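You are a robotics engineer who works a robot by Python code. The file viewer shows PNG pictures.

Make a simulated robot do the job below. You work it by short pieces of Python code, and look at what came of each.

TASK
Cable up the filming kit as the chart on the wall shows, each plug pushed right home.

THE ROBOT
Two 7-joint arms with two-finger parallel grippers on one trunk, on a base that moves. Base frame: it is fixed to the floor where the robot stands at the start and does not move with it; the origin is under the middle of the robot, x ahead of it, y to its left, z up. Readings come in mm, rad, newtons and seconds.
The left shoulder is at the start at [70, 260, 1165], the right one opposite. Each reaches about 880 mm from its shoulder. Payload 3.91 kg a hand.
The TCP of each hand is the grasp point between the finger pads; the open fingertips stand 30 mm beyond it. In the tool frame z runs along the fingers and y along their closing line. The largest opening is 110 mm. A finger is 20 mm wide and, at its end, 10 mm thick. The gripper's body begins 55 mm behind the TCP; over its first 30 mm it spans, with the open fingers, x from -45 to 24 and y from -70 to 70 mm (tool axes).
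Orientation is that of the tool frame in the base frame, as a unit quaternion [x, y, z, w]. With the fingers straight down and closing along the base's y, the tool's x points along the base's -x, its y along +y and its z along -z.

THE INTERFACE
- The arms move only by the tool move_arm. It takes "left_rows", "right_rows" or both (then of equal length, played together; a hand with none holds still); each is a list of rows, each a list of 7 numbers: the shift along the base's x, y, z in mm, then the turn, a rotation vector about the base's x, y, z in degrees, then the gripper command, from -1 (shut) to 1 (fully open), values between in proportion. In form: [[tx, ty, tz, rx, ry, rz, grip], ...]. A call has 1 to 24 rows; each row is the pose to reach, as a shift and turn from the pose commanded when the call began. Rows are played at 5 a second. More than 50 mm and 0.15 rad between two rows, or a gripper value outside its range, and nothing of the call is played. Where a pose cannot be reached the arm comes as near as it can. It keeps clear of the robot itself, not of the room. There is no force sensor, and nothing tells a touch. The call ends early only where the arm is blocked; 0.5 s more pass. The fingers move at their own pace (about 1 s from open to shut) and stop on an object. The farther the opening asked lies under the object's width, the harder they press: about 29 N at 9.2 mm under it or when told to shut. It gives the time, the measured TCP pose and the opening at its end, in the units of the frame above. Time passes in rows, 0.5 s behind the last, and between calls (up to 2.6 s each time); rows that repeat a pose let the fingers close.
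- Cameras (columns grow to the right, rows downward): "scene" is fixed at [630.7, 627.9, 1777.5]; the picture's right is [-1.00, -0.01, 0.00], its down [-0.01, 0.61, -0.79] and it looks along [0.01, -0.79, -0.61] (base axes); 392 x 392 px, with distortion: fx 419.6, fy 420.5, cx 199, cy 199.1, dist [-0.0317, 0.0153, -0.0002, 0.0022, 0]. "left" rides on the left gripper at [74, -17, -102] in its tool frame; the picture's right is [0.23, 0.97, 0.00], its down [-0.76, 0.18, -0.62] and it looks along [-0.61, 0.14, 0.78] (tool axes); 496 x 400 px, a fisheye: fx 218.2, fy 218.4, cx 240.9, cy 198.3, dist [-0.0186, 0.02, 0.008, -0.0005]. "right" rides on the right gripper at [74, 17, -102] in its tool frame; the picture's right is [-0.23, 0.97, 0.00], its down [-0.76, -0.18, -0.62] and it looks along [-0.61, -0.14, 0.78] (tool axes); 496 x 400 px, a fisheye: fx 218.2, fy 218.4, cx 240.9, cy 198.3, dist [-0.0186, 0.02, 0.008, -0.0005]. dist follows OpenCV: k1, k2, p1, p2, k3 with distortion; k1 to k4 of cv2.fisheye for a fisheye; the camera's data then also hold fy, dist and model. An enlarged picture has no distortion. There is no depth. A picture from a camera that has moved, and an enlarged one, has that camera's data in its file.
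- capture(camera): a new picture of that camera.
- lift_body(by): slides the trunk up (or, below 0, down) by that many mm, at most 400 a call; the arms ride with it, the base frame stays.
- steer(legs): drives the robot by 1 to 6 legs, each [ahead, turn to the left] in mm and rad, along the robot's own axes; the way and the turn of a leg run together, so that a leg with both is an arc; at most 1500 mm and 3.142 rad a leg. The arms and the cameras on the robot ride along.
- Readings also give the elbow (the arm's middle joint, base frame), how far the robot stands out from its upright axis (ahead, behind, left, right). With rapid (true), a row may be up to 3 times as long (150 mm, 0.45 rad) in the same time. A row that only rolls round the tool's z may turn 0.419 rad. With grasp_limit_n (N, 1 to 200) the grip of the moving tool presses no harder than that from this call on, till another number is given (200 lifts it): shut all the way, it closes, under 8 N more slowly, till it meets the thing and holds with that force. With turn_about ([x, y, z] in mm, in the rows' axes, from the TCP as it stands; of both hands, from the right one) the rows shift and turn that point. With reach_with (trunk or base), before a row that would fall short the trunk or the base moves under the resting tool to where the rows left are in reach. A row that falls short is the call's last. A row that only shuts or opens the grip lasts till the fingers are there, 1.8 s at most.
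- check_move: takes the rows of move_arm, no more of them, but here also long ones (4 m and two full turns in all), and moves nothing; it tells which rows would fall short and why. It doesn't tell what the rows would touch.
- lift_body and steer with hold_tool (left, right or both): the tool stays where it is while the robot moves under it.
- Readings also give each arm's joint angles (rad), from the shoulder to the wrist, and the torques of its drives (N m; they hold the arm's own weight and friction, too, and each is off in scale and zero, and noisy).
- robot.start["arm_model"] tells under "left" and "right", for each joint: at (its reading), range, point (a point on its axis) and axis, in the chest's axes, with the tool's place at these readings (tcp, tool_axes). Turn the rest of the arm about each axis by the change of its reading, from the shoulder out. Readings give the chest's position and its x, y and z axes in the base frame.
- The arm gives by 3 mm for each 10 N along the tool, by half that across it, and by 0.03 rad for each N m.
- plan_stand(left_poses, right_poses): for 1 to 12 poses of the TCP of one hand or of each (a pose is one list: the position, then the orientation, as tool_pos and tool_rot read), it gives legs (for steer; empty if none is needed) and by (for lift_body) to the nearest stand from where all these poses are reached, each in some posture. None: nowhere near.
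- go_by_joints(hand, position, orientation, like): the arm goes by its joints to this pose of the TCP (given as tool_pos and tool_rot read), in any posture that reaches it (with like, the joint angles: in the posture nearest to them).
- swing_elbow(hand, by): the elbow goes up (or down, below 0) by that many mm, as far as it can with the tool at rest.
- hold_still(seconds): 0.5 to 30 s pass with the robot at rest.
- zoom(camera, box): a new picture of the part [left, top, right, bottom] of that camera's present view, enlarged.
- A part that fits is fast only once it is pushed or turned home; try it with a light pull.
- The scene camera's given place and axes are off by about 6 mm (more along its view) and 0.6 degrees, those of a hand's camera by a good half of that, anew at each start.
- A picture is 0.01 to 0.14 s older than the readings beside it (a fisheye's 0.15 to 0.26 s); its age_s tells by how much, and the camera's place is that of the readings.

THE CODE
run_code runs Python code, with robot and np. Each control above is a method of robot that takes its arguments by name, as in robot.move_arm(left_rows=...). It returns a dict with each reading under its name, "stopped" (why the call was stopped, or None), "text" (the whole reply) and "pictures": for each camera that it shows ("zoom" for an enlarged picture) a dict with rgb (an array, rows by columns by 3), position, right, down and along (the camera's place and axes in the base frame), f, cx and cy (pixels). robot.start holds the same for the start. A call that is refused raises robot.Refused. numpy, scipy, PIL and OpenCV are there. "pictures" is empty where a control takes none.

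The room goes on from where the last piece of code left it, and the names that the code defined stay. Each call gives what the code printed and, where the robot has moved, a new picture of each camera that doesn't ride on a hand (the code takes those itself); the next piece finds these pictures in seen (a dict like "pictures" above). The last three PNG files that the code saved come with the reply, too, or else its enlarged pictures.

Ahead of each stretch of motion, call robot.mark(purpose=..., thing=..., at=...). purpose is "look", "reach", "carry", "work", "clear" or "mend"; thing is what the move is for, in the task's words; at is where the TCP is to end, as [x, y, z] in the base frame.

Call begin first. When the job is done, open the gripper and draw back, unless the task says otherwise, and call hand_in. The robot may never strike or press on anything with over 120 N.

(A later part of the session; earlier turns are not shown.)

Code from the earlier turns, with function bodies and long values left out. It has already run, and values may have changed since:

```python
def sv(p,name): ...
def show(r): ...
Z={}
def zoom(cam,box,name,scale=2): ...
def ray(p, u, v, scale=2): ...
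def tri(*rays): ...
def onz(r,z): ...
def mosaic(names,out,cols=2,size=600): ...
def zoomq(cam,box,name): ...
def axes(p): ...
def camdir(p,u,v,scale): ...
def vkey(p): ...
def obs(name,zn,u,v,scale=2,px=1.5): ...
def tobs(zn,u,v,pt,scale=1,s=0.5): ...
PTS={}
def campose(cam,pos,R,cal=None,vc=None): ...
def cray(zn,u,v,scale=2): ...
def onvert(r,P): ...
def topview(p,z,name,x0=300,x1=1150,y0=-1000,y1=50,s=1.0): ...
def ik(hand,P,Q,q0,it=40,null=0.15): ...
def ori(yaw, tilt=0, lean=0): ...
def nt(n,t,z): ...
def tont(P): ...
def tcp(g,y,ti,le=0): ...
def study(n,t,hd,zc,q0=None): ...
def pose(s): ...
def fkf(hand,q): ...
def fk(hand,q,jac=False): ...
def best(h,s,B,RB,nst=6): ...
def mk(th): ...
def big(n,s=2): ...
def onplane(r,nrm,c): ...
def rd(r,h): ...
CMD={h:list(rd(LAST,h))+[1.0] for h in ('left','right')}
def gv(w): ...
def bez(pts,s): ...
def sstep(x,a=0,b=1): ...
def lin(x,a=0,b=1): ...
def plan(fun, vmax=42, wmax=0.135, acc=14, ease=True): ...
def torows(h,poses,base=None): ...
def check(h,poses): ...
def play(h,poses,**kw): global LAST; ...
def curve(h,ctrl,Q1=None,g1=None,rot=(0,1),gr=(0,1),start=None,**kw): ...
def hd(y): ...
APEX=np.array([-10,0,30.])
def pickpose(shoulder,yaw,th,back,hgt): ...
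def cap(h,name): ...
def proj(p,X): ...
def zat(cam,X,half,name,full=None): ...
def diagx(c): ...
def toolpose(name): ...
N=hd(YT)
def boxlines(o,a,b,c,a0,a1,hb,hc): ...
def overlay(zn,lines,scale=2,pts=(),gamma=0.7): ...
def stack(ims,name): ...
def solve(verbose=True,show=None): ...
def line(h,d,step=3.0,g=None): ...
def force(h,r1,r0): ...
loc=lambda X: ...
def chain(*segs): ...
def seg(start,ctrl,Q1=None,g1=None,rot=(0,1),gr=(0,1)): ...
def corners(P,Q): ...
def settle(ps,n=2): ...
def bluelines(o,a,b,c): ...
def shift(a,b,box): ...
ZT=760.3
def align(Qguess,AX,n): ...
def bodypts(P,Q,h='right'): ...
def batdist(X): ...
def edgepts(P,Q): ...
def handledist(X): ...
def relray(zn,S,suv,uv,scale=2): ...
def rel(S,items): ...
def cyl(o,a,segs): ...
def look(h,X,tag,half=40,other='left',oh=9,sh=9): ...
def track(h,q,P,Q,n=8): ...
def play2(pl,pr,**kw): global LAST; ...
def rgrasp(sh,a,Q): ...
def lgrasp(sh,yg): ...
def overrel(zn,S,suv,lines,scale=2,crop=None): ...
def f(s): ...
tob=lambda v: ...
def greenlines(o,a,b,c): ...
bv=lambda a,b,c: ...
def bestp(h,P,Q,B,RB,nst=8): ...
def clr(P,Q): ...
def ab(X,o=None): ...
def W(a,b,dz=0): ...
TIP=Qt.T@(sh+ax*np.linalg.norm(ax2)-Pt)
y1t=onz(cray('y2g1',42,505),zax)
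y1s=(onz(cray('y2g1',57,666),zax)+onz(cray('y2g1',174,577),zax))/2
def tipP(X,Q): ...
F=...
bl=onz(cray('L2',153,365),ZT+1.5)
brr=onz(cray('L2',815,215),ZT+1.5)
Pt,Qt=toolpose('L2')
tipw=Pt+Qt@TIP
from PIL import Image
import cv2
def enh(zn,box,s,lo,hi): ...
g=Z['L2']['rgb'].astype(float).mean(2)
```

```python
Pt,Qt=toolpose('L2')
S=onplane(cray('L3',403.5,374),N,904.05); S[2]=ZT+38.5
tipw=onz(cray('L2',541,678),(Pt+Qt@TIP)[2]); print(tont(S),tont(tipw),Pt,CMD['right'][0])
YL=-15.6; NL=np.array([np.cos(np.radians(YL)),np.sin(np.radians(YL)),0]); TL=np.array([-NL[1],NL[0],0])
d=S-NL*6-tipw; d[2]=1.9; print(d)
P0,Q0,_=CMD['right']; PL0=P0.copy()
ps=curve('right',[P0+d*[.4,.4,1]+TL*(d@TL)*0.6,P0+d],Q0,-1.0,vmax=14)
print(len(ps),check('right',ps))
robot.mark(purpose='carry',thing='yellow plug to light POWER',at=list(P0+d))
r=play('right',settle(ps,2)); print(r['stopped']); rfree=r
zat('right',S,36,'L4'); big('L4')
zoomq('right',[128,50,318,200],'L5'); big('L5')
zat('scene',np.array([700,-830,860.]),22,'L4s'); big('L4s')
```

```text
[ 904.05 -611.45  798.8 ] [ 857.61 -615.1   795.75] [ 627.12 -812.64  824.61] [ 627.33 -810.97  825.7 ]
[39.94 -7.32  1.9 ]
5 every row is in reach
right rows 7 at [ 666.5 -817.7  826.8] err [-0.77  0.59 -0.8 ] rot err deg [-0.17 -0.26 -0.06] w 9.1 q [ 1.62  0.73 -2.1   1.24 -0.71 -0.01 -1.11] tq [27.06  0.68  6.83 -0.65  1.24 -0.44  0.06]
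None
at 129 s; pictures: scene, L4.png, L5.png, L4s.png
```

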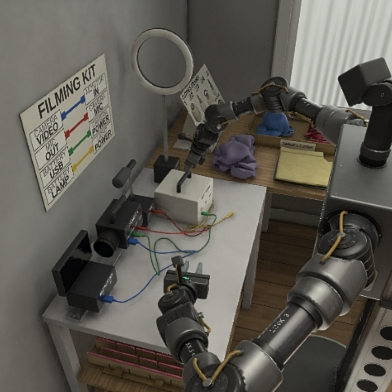

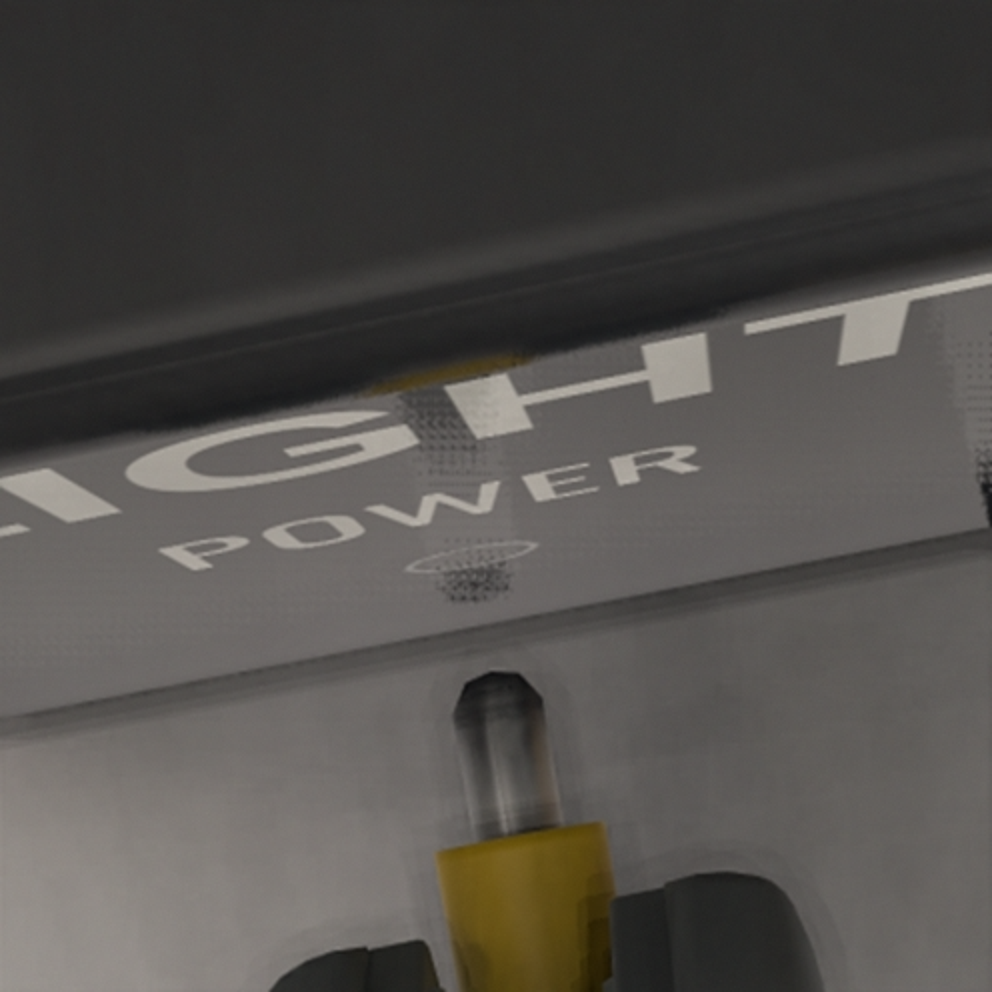

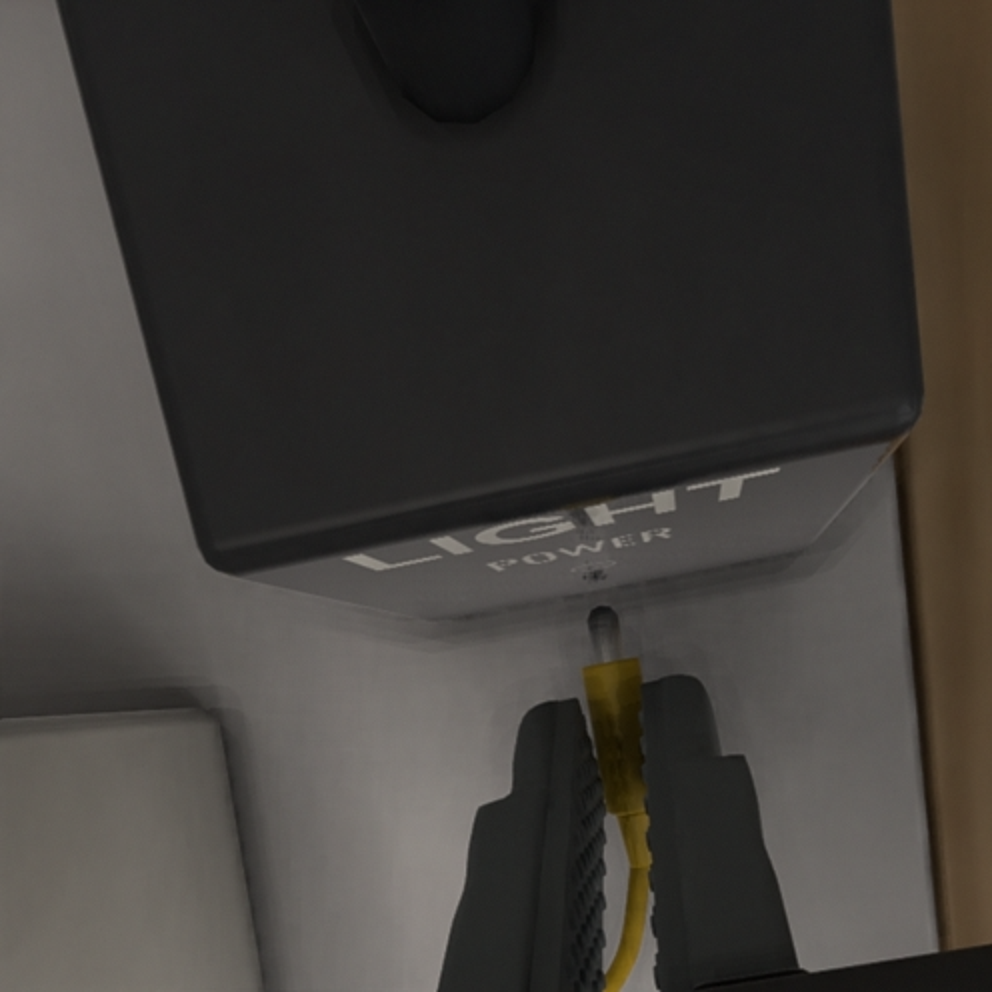

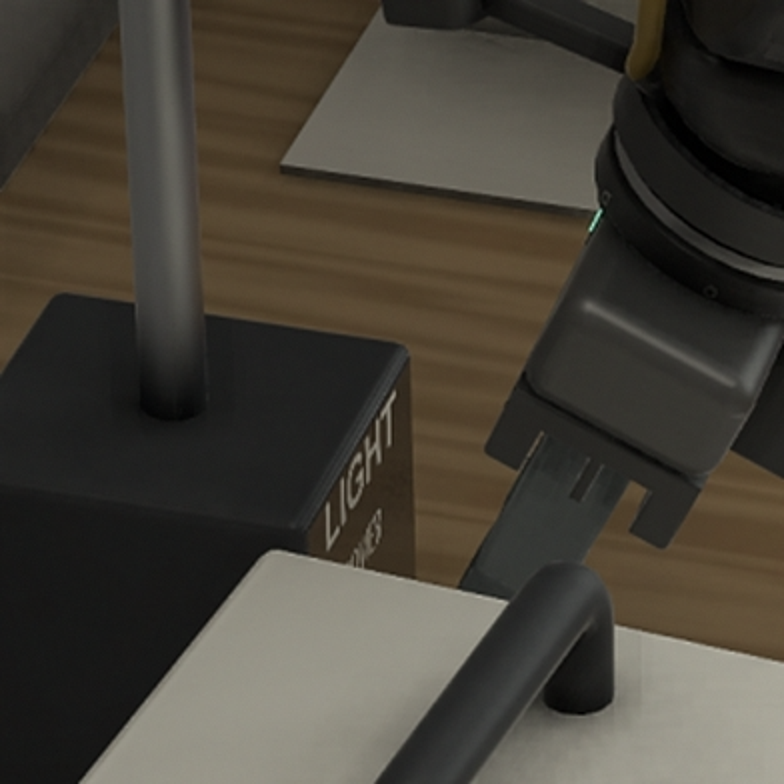

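```python
Pt,Qt=toolpose('L4'); print(Pt,CMD['right'][0])
zt_=(Pt+Qt@TIP)[2]; print('tip z by reading',zt_)
for zz in (797.8,798.8):
    Sx=onz(cray('L4',471.5,557),zz); Tx=onz(cray('L4',495,671),zz)
    sl,sr=onz(cray('L4',437,852),zz),onz(cray('L4',607,822),zz); ml,mr=onz(cray('L4',454,714),zz),onz(cray('L4',543,700),zz)
    print(zz,'S',tont(Sx),'tip',tont(Tx),'metal',tont((ml+mr)/2),np.linalg.norm(ml-mr),'sh',tont((sl+sr)/2),np.linalg.norm(sl-sr),'ring',np.linalg.norm(onz(cray('L4',405,568),zz)-onz(cray('L4',538,546),zz)))
print(tont(tri(cray('L4',471.5,557),cray('L3',403.5,374))[0]))
e=[onz(cray('L4',*uv),ZT+3.5) for uv in ((5,717),(500,622),(985,528))]; print([tont(x) for x in e])
Fs={'LS':(471.5,557),'P_tl':(158,549),'R_br':(703,469)}
for k,uv in Fs.items(): obs(k,'L4',uv[0],uv[1],2,1.5)
print(tont(cray('L4',471.5,557)[0]))
# camera height from lettering seen in both views, using the commanded shift
o3=cray('L3',1,1)[0]; dc=CMD['right'][0]-PL0
for k,(a,b) in {'LS':((403.5,374),(471.5,557)),'P_tl':((105,265),(158,549)),'R_br':((587,231),(703,469))}.items():
    r3=cray('L3',*a); r4=cray('L4',*b); print(k,tont(tri(r3,(r3[0]+dc,r4[1]))[0]),tont(tri(r3,r4)[0]))
```

```text
[ 666.13 -818.29  826.2 ] [ 667.27 -818.29  827.6 ]
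tip z by reading 797.543820763552
797.8 S [ 903.33 -609.74  797.8 ] tip [ 896.93 -609.99  797.8 ] metal [ 894.93 -609.83  797.8 ] 5.2561716388558954 sh [ 887.48 -609.9   797.8 ] 10.174350123792696 ring 7.770257969286745
798.8 S [ 903.19 -609.84  798.8 ] tip [ 896.84 -610.08  798.8 ] metal [ 894.85 -609.92  798.8 ] 5.221950119796408 sh [ 887.45 -609.99  798.8 ] 10.108107668142228 ring 7.719667910692189
[ 902.86 -610.93  801.63]
[array([ 903.49, -571.26,  763.8 ]), array([ 903.31, -607.84,  763.8 ]), array([ 903.2 , -641.81,  763.8 ])]
[ 882.48 -623.85  951.39]
LS [ 906.05 -610.4   793.61] [ 902.86 -610.93  801.63]
P_tl [ 906.35 -596.58  816.27] [ 903.12 -597.85  823.21]
R_br [ 906.43 -624.61  806.05] [ 903.22 -624.4   813.38]
at 129 s; pictures: none, as the robot has not moved
```

```python
PL1=CMD['right'][0].copy()
d=NL*10.6+TL*0.15+[0,0,0.3]
robot.mark(purpose='work',thing='yellow plug into light POWER',at=list(PL1+d))
r=play('right',settle(line('right',d,step=2.7),2)); print(r['stopped'],force('right',r,rfree))
zat('right',S,36,'L6'); big('L6')
zat('scene',np.array([700,-830,860.]),22,'L6s'); big('L6s')
```

```text
right rows 6 at [ 675.6 -819.9  827.1] err [-1.92  1.09 -0.8 ] rot err deg [-0.11  0.07 -0.18] w 9.0 q [ 1.61  0.7  -2.1   1.18 -0.71  0.03 -1.12] tq [28.15 -1.28  7.31 -2.06  2.57 -0.9   0.03]
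None [ 7.12 -0.15 -3.08]
at 131 s; pictures: scene, L6.png, L6s.png
```

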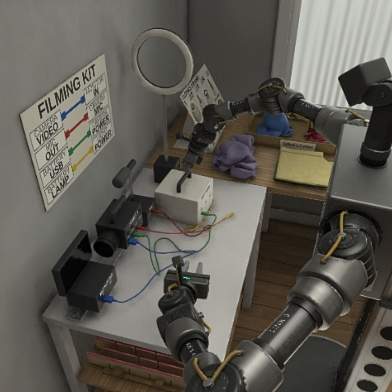

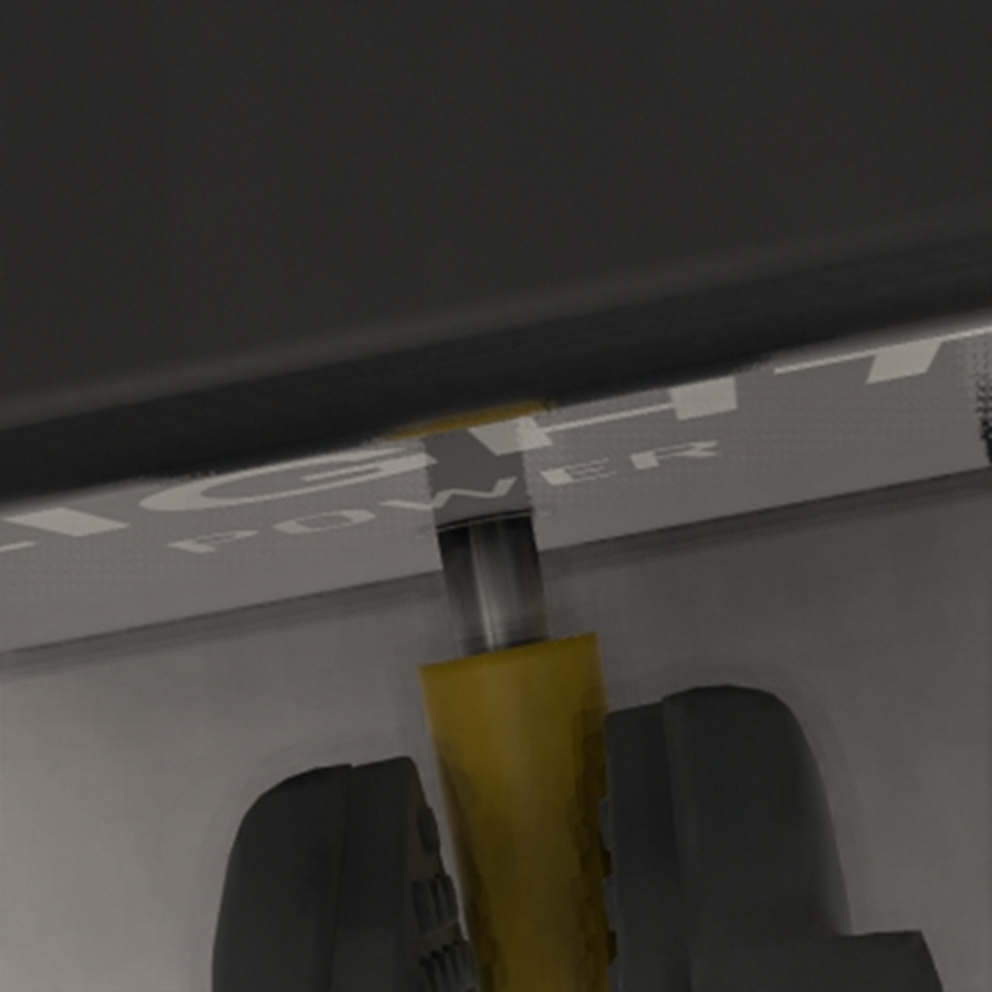

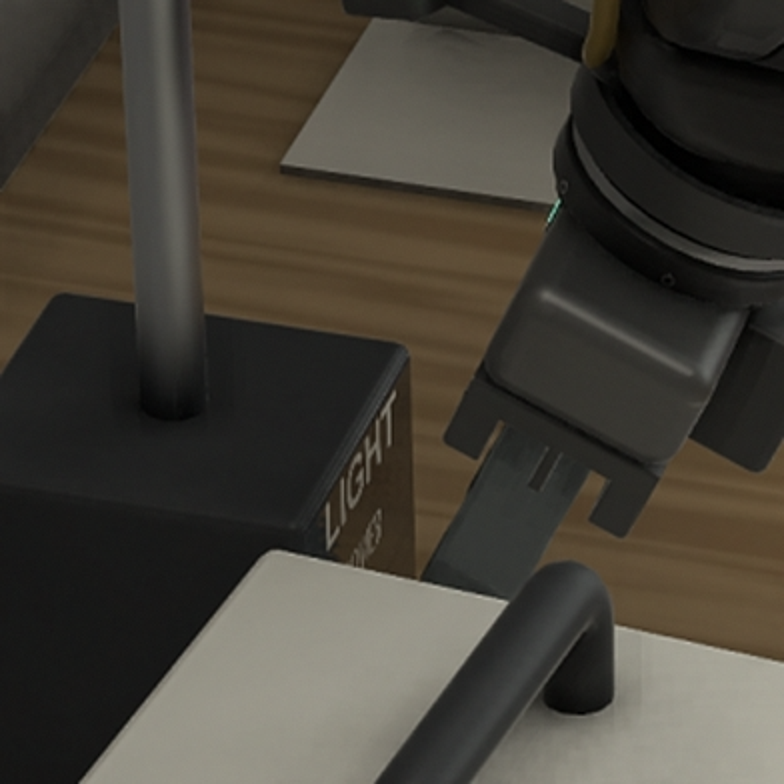

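```python
d=NL*8.6+[0,0,0.2]
robot.mark(purpose='work',thing='yellow plug into light POWER',at=list(CMD['right'][0]+d))
r=play('right',settle(line('right',d,step=2.2),2)); print(r['stopped'],force('right',r,rfree))
zat('right',S,36,'L7'); big('L7')
zat('scene',np.array([700,-830,860.]),22,'L7s'); big('L7s')
```

```text
right rows 6 at [ 681.9 -822.3  827.1] err [-3.9   1.01 -1.  ] rot err deg [-0.12  0.55 -0.42] w 9.0 q [ 1.61  0.68 -2.1   1.13 -0.72  0.05 -1.12] tq [30.25 -2.14  8.49 -2.4   4.22 -1.04  0.  ]
None [12.8   1.06 -3.34]
at 132 s; pictures: scene, L7.png, L7s.png
```

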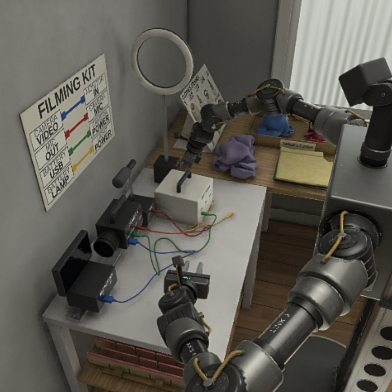

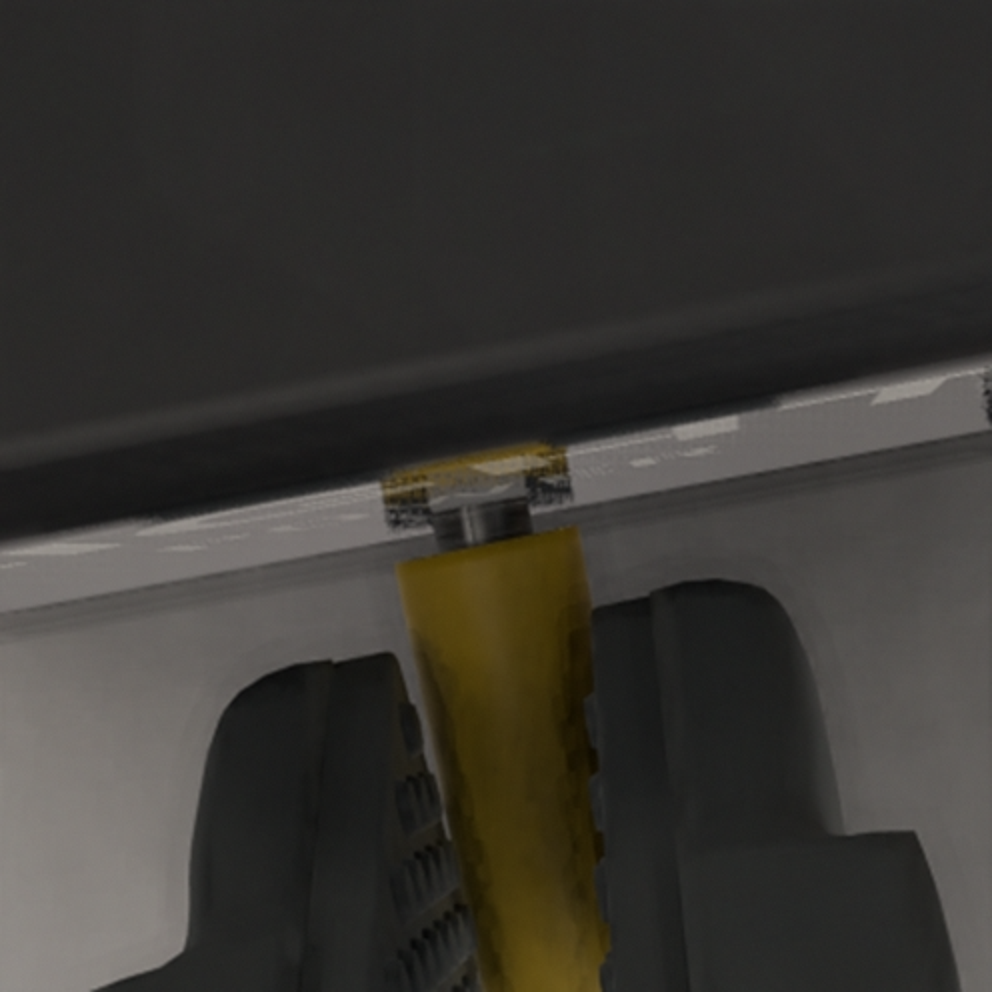

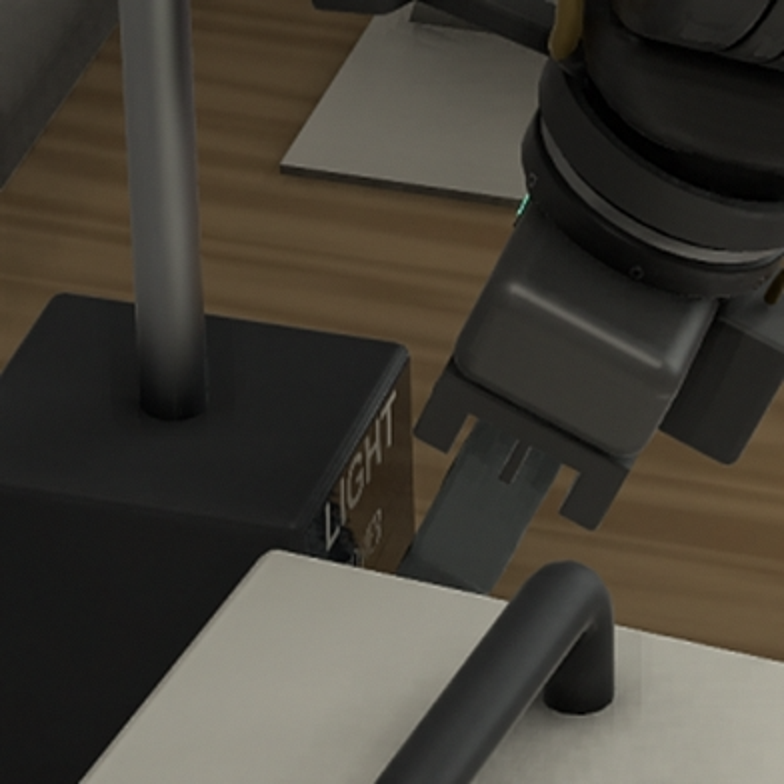

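```python
d=NL*4.2
robot.mark(purpose='work',thing='yellow plug into light POWER',at=list(CMD['right'][0]+d))
r=play('right',settle(line('right',d,step=2.1),2)); print(r['stopped'],force('right',r,rfree))
zat('right',S,24,'L8'); big('L8')
zat('scene',np.array([700,-830,860.]),22,'L8s'); big('L8s')
```

```text
right rows 4 at [ 683.6 -822.7  827.8] err [-6.25  1.73 -0.3 ] rot err deg [ 0.21  0.87 -0.12] w 9.0 q [ 1.6   0.67 -2.1   1.1  -0.73  0.07 -1.13] tq [33.07 -3.54  9.15 -4.    5.92 -2.11 -0.04]
None [21.35 -0.53 -4.92]
at 133 s; pictures: scene, L8.png, L8s.png
```

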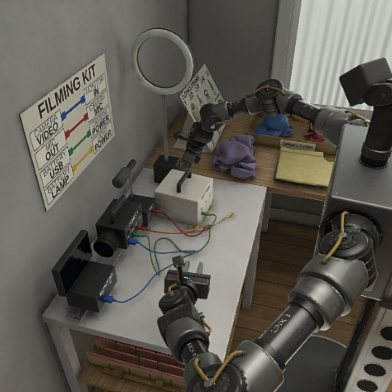

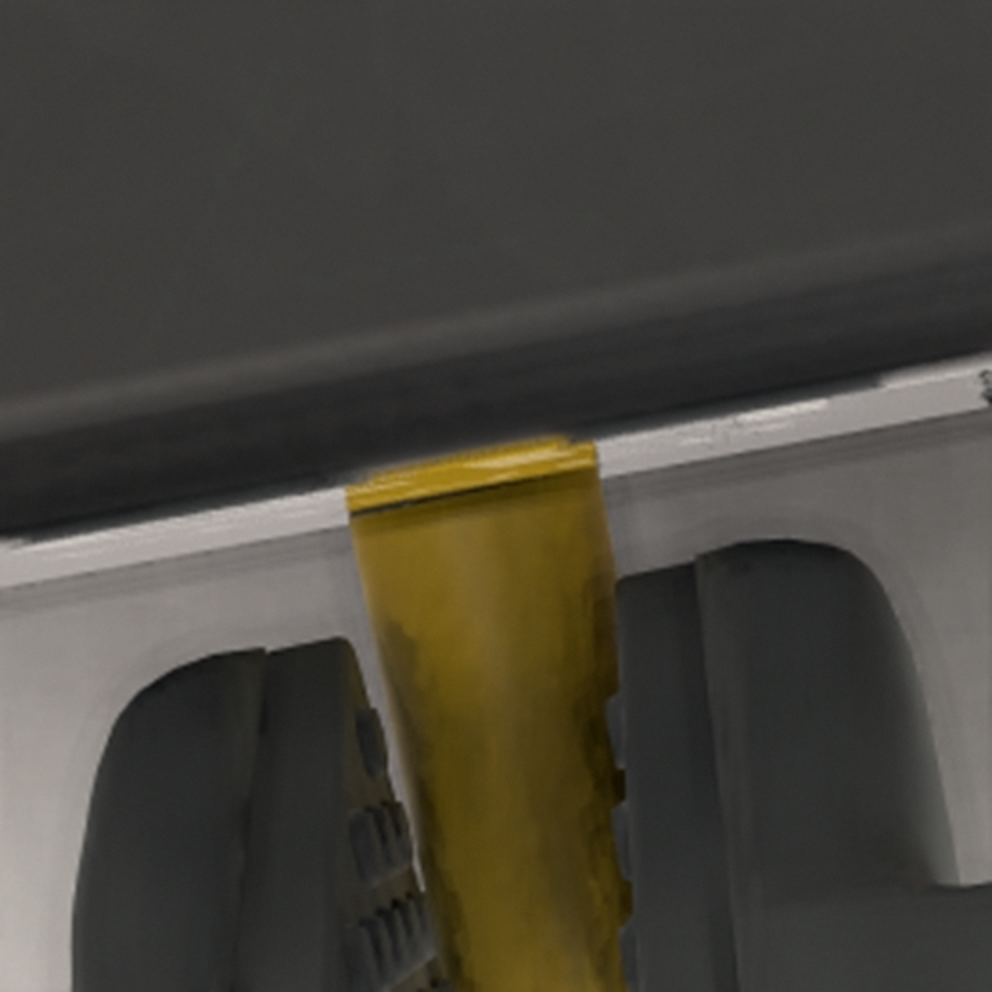

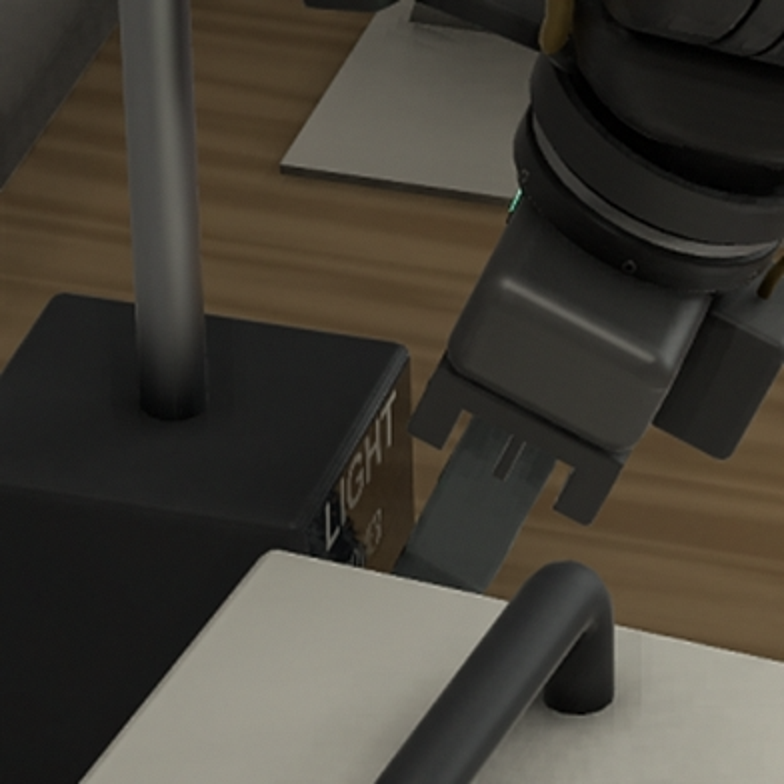

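```python
d=-NL*8.8
robot.mark(purpose='work',thing='yellow plug in light POWER: light pull check',at=list(CMD['right'][0]+d))
r=play('right',settle(line('right',d,step=3),2)); print(r['stopped'],force('right',r,rfree))
zat('right',S,24,'L9'); big('L9')
zat('scene',np.array([500,-600,765.]),12,'y1s'); big('y1s')
zat('scene',np.array([580,-560,775.]),36,'y1w'); big('y1w')
```

```text
right rows 5 at [ 682.5 -822.   827.5] err [ 1.13  0.07 -0.6 ] rot err deg [-0.26 -0.27 -0.21] w 9.0 q [ 1.61  0.69 -2.09  1.16 -0.71  0.03 -1.12] tq [25.92 -1.18  6.49 -0.6   0.94  0.2  -0.06]
None [-1.44  1.64 -1.09]
at 134 s; pictures: scene, L9.png, y1s.png, y1w.png
```

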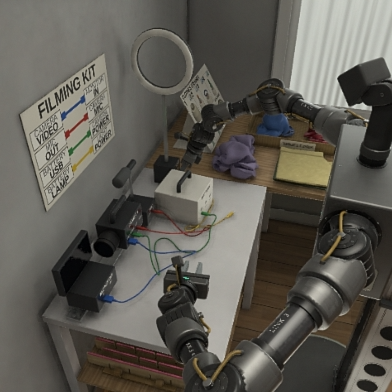

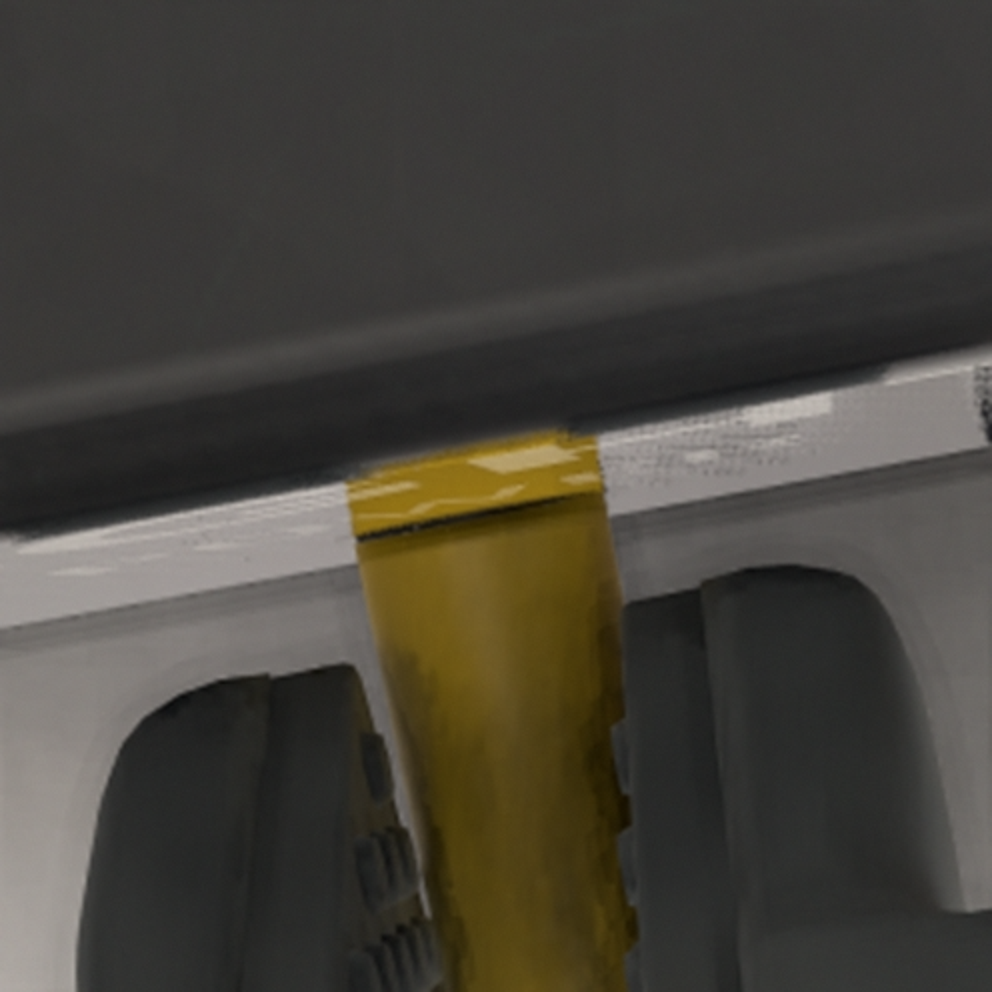

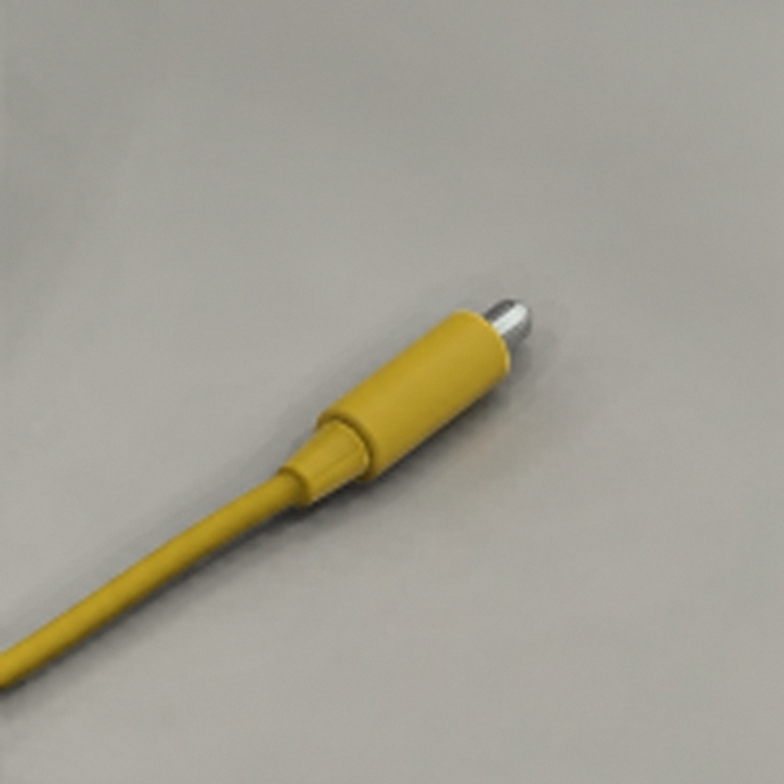

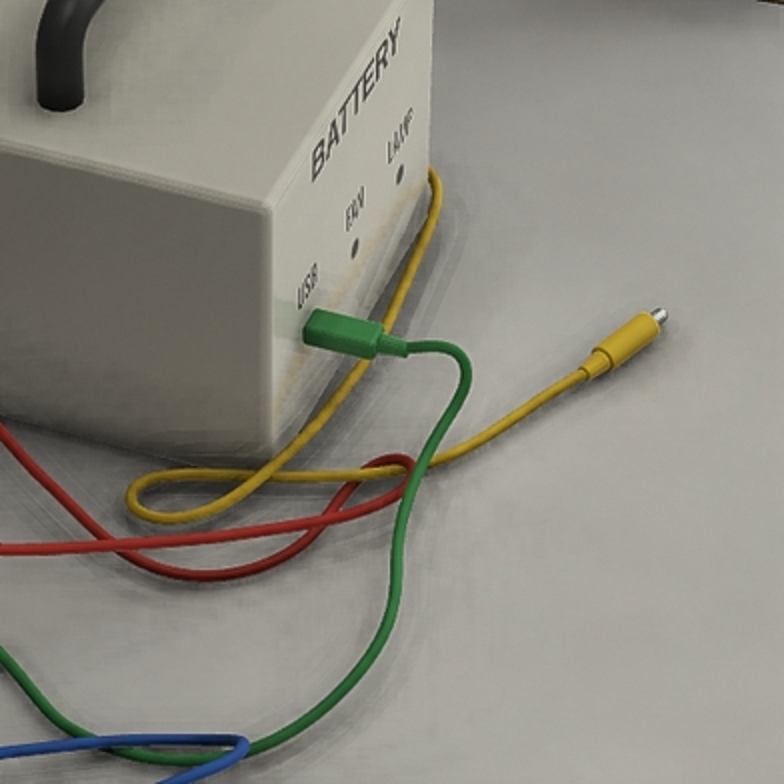

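```python
Y={k:onz(cray('y1s',*uv),765.4) for k,uv in {'tip':(519,308),'sh':(485,343),'rear':(347,446),'boot':(296,486)}.items()}
print(Y,y1s,y1t)
d=Y['tip']-Y['boot']; YW1=np.degrees(np.arctan2(d[1],d[0])); d2=Y['sh']-Y['rear']; print(YW1,np.degrees(np.arctan2(d2[1],d2[0])))
# same scene measurement of y2 before it was touched, against the hand camera's
print(onz(cray('ys1',445,443),765.4),(onz(cray('y2h1',429,265),765.4)+onz(cray('y2h1',559,238),765.4))/2)
Pk,Qk=pickpose(Y['sh'][:2],YW1,25,22.0,1.2); Pk=Pk+[0,0,0.8]; print(Pk,clr(Pk,Qk))
P0,Q0,_=CMD['right']; g24=gv(24)
Ph=Pk+[0,0,20]
ctrl=[P0-Q0[:,2]*45-NL*45,np.array([500,-800,870.]),np.array([440,-700,870.]),Ph+[-8,-12,45],Ph]
ps=curve('right',ctrl,Qk,g24,rot=(0.12,0.92),start=[P0,Q0,gv(22)])
print(len(ps))
for p in ps: print(np.round(p[0]),round(float(np.degrees(np.arctan2(p[1][1,0],p[1][0,0])))),[round(x,1) for x in clr(p[0],p[1])],np.round(p[0]+p[1]@APEX))
print(check('right',ps+[(Pk,Qk,g24)]))
```

```text
{'tip': array([ 483.48, -615.85,  765.4 ]), 'sh': array([ 488.12, -609.03,  765.4 ]), 'rear': array([ 506.22, -589.22,  765.4 ]), 'boot': array([ 512.84, -581.63,  765.4 ])} [ 494.52 -607.4   765.4 ] [ 488.38 -614.43  765.4 ]
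-130.61962553648212 -132.4032025552829
[ 469.66 -590.38  765.4 ] [ 469.43 -591.11  765.4 ]
[ 504.8  -589.59  793.72] (12.479195236384536, 93.26666830277817)
19
[ 667. -819.  836.] -14 [38.8, 67.0] [ 671. -820.  805.]
[ 638. -812.  848.] -14 [46.5, 67.4] [ 641. -813.  816.]
[ 616. -806.  853.] -21 [44.4, 66.8] [ 620. -808.  822.]
[ 595. -800.  858.] -29 [42.0, 68.5] [ 598. -801.  826.]
[ 574. -791.  861.] -36 [39.2, 72.3] [ 577. -793.  830.]
[ 555. -780.  863.] -44 [35.7, 77.2] [ 558. -783.  832.]
[ 537. -768.  865.] -52 [31.6, 82.8] [ 539. -771.  833.]
[ 522. -754.  865.] -59 [29.1, 88.2] [ 524. -757.  834.]
[ 509. -738.  865.] -67 [30.5, 93.2] [ 510. -741.  834.]
[ 498. -721.  864.] -74 [33.7, 97.5] [ 499. -724.  833.]
[ 491. -703.  863.] -82 [35.9, 100.9] [ 492. -706.  831.]
[ 487. -684.  860.] -90 [36.8, 103.7] [ 487. -688.  829.]
[ 485. -665.  857.] -97 [35.9, 105.7] [ 485. -669.  826.]
[ 486. -647.  853.] -105 [33.0, 107.2] [ 485. -651.  821.]
[ 488. -631.  847.] -112 [28.9, 107.7] [ 487. -634.  816.]
[ 493. -616.  841.] -120 [24.5, 102.1] [ 491. -619.  810.]
[ 497. -604.  834.] -127 [19.7, 96.5] [ 495. -607.  802.]
[ 502. -595.  825.] -131 [15.9, 93.4] [ 499. -598.  793.]
[ 505. -590.  814.] -131 [13.3, 92.4] [ 502. -592.  782.]
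every row is in reach
at 134 s; pictures: scene
```

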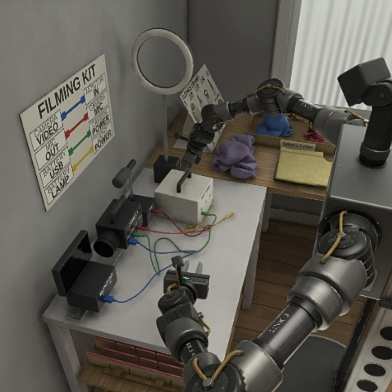

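```python
YW1=-131.2
Pk,Qk=pickpose(Y['sh'][:2]+[-0.2,-0.6],YW1,25,22.0,1.2); Pk=Pk+[0,0,0.8]
g22=gv(23)
robot.mark(purpose='clear',thing='yellow plug in light POWER',at=list(P0))
r=play('right',[(P0,Q0,g22)])
ctrl=[P0-Q0[:,2]*60-NL*25,np.array([500,-810,870.]),np.array([435,-700,870.]),Pk+[-12,-14,75],Pk+[0,0,40],Pk]
ps=curve('right',ctrl,Qk,g22,rot=(0.12,0.84))
print(len(ps),min(clr(p[0],p[1])[0] for p in ps),[np.round(p[0]-Pk).tolist() for p in ps[-5:]],[np.round(p[0]-P0).tolist() for p in ps[:3]])
c=check('right',ps); print(c)
robot.mark(purpose='reach',thing='yellow plug for battery LAMP',at=list(Pk))
assert len(ps)<=23
r=play('right',settle(ps,1)); print(r['stopped'])
zat('scene',np.array([500,-600,775.]),16,'y1p2'); big('y1p2')
zat('right',Y['sh']-hd(YW1)[[0,1,1]]*[10,10,0],45,'y1p1'); big('y1p1')
```

```text
right rows 1 at [ 682.  -822.3  827.4] err [ 0.63 -0.23 -0.7 ] rot err deg [ 0.11  0.05 -0.13] w 23.3 q [ 1.61  0.69 -2.09  1.15 -0.71  0.05 -1.13] tq [26.7  -0.53  6.32 -1.26  1.21 -0.32  0.03]
20 11.829168634320713 [[-12.0, -27.0, 49.0], [-9.0, -17.0, 42.0], [-6.0, -10.0, 35.0], [-1.0, -1.0, 13.0], [0.0, 0.0, 0.0]] [[-12.0, 3.0, 11.0], [-41.0, 8.0, 25.0], [-66.0, 14.0, 32.0]]
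every row is in reach
right rows 21 at [ 504.7 -591.6  794. ] err [-0.1  -1.24  0.28] rot err deg [-0.27  0.36 -0.16] w 23.3 q [ 1.7   0.22 -2.33  1.76 -1.26  0.12  1.83] tq [25.66  1.05  4.89  0.45 -1.03 -0.04  0.06]
None
at 139 s; pictures: scene, y1p2.png, y1p1.png
```

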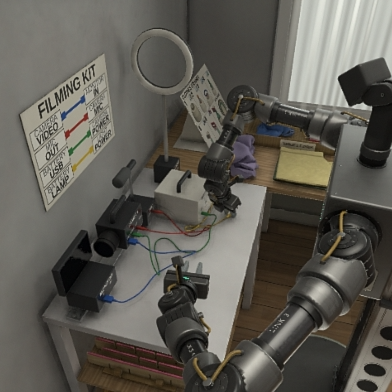

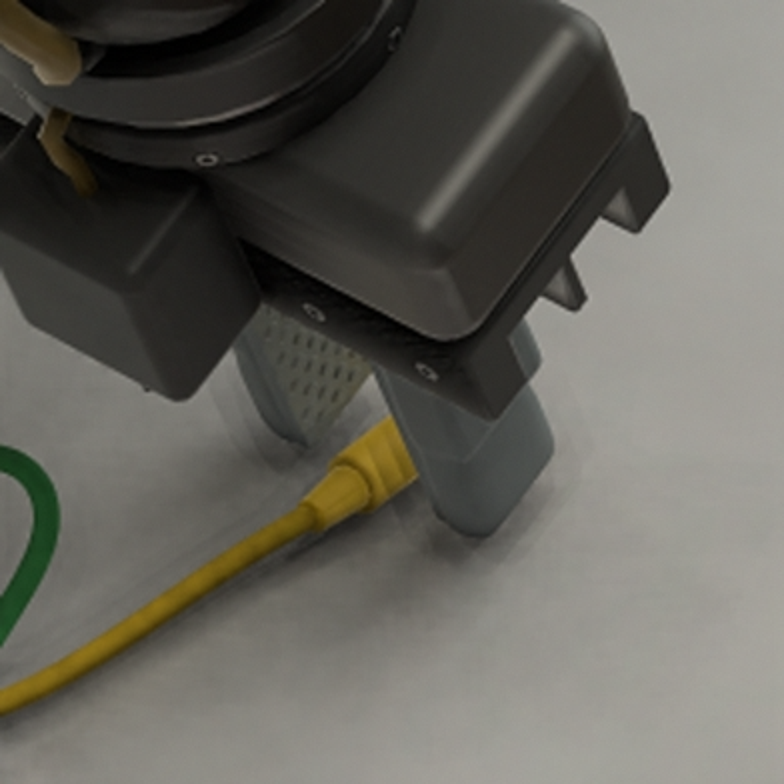

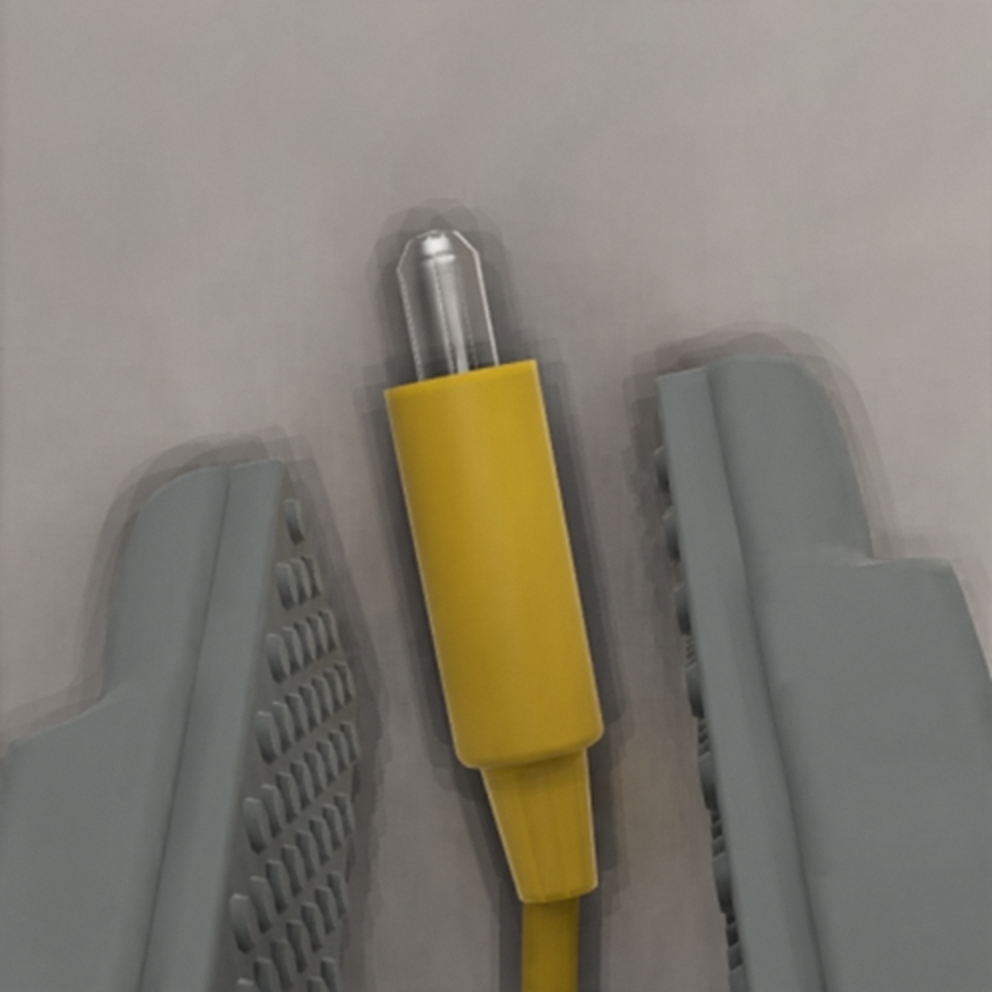

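```python
Pc,Qc,gc=CMD['right']
robot.mark(purpose='reach',thing='yellow plug for battery LAMP',at=list(Pc))
r=play('right',[(Pc,Qc,-1.0)]); print(r['stopped'])
zat('right',Y['sh']-hd(YW1)[[0,1,1]]*[10,10,0],45,'y1g1'); big('y1g1')
zat('scene',PTS['LAMP'],9,'lamps'); big('lamps')
zat('left',PTS['LAMP'],14,'lampl'); big('lampl')
```

```text
right rows 1 at [ 505.  -591.3  794.1] err [ 0.2  -0.94  0.38] rot err deg [-0.27  0.36 -0.16] w 8.6 q [ 1.7   0.22 -2.33  1.76 -1.26  0.12  1.83] tq [25.06  0.06  4.8   0.26 -1.22  0.02  0.07]
None
at 140 s; pictures: scene, y1g1.png, lamps.png, lampl.png
```

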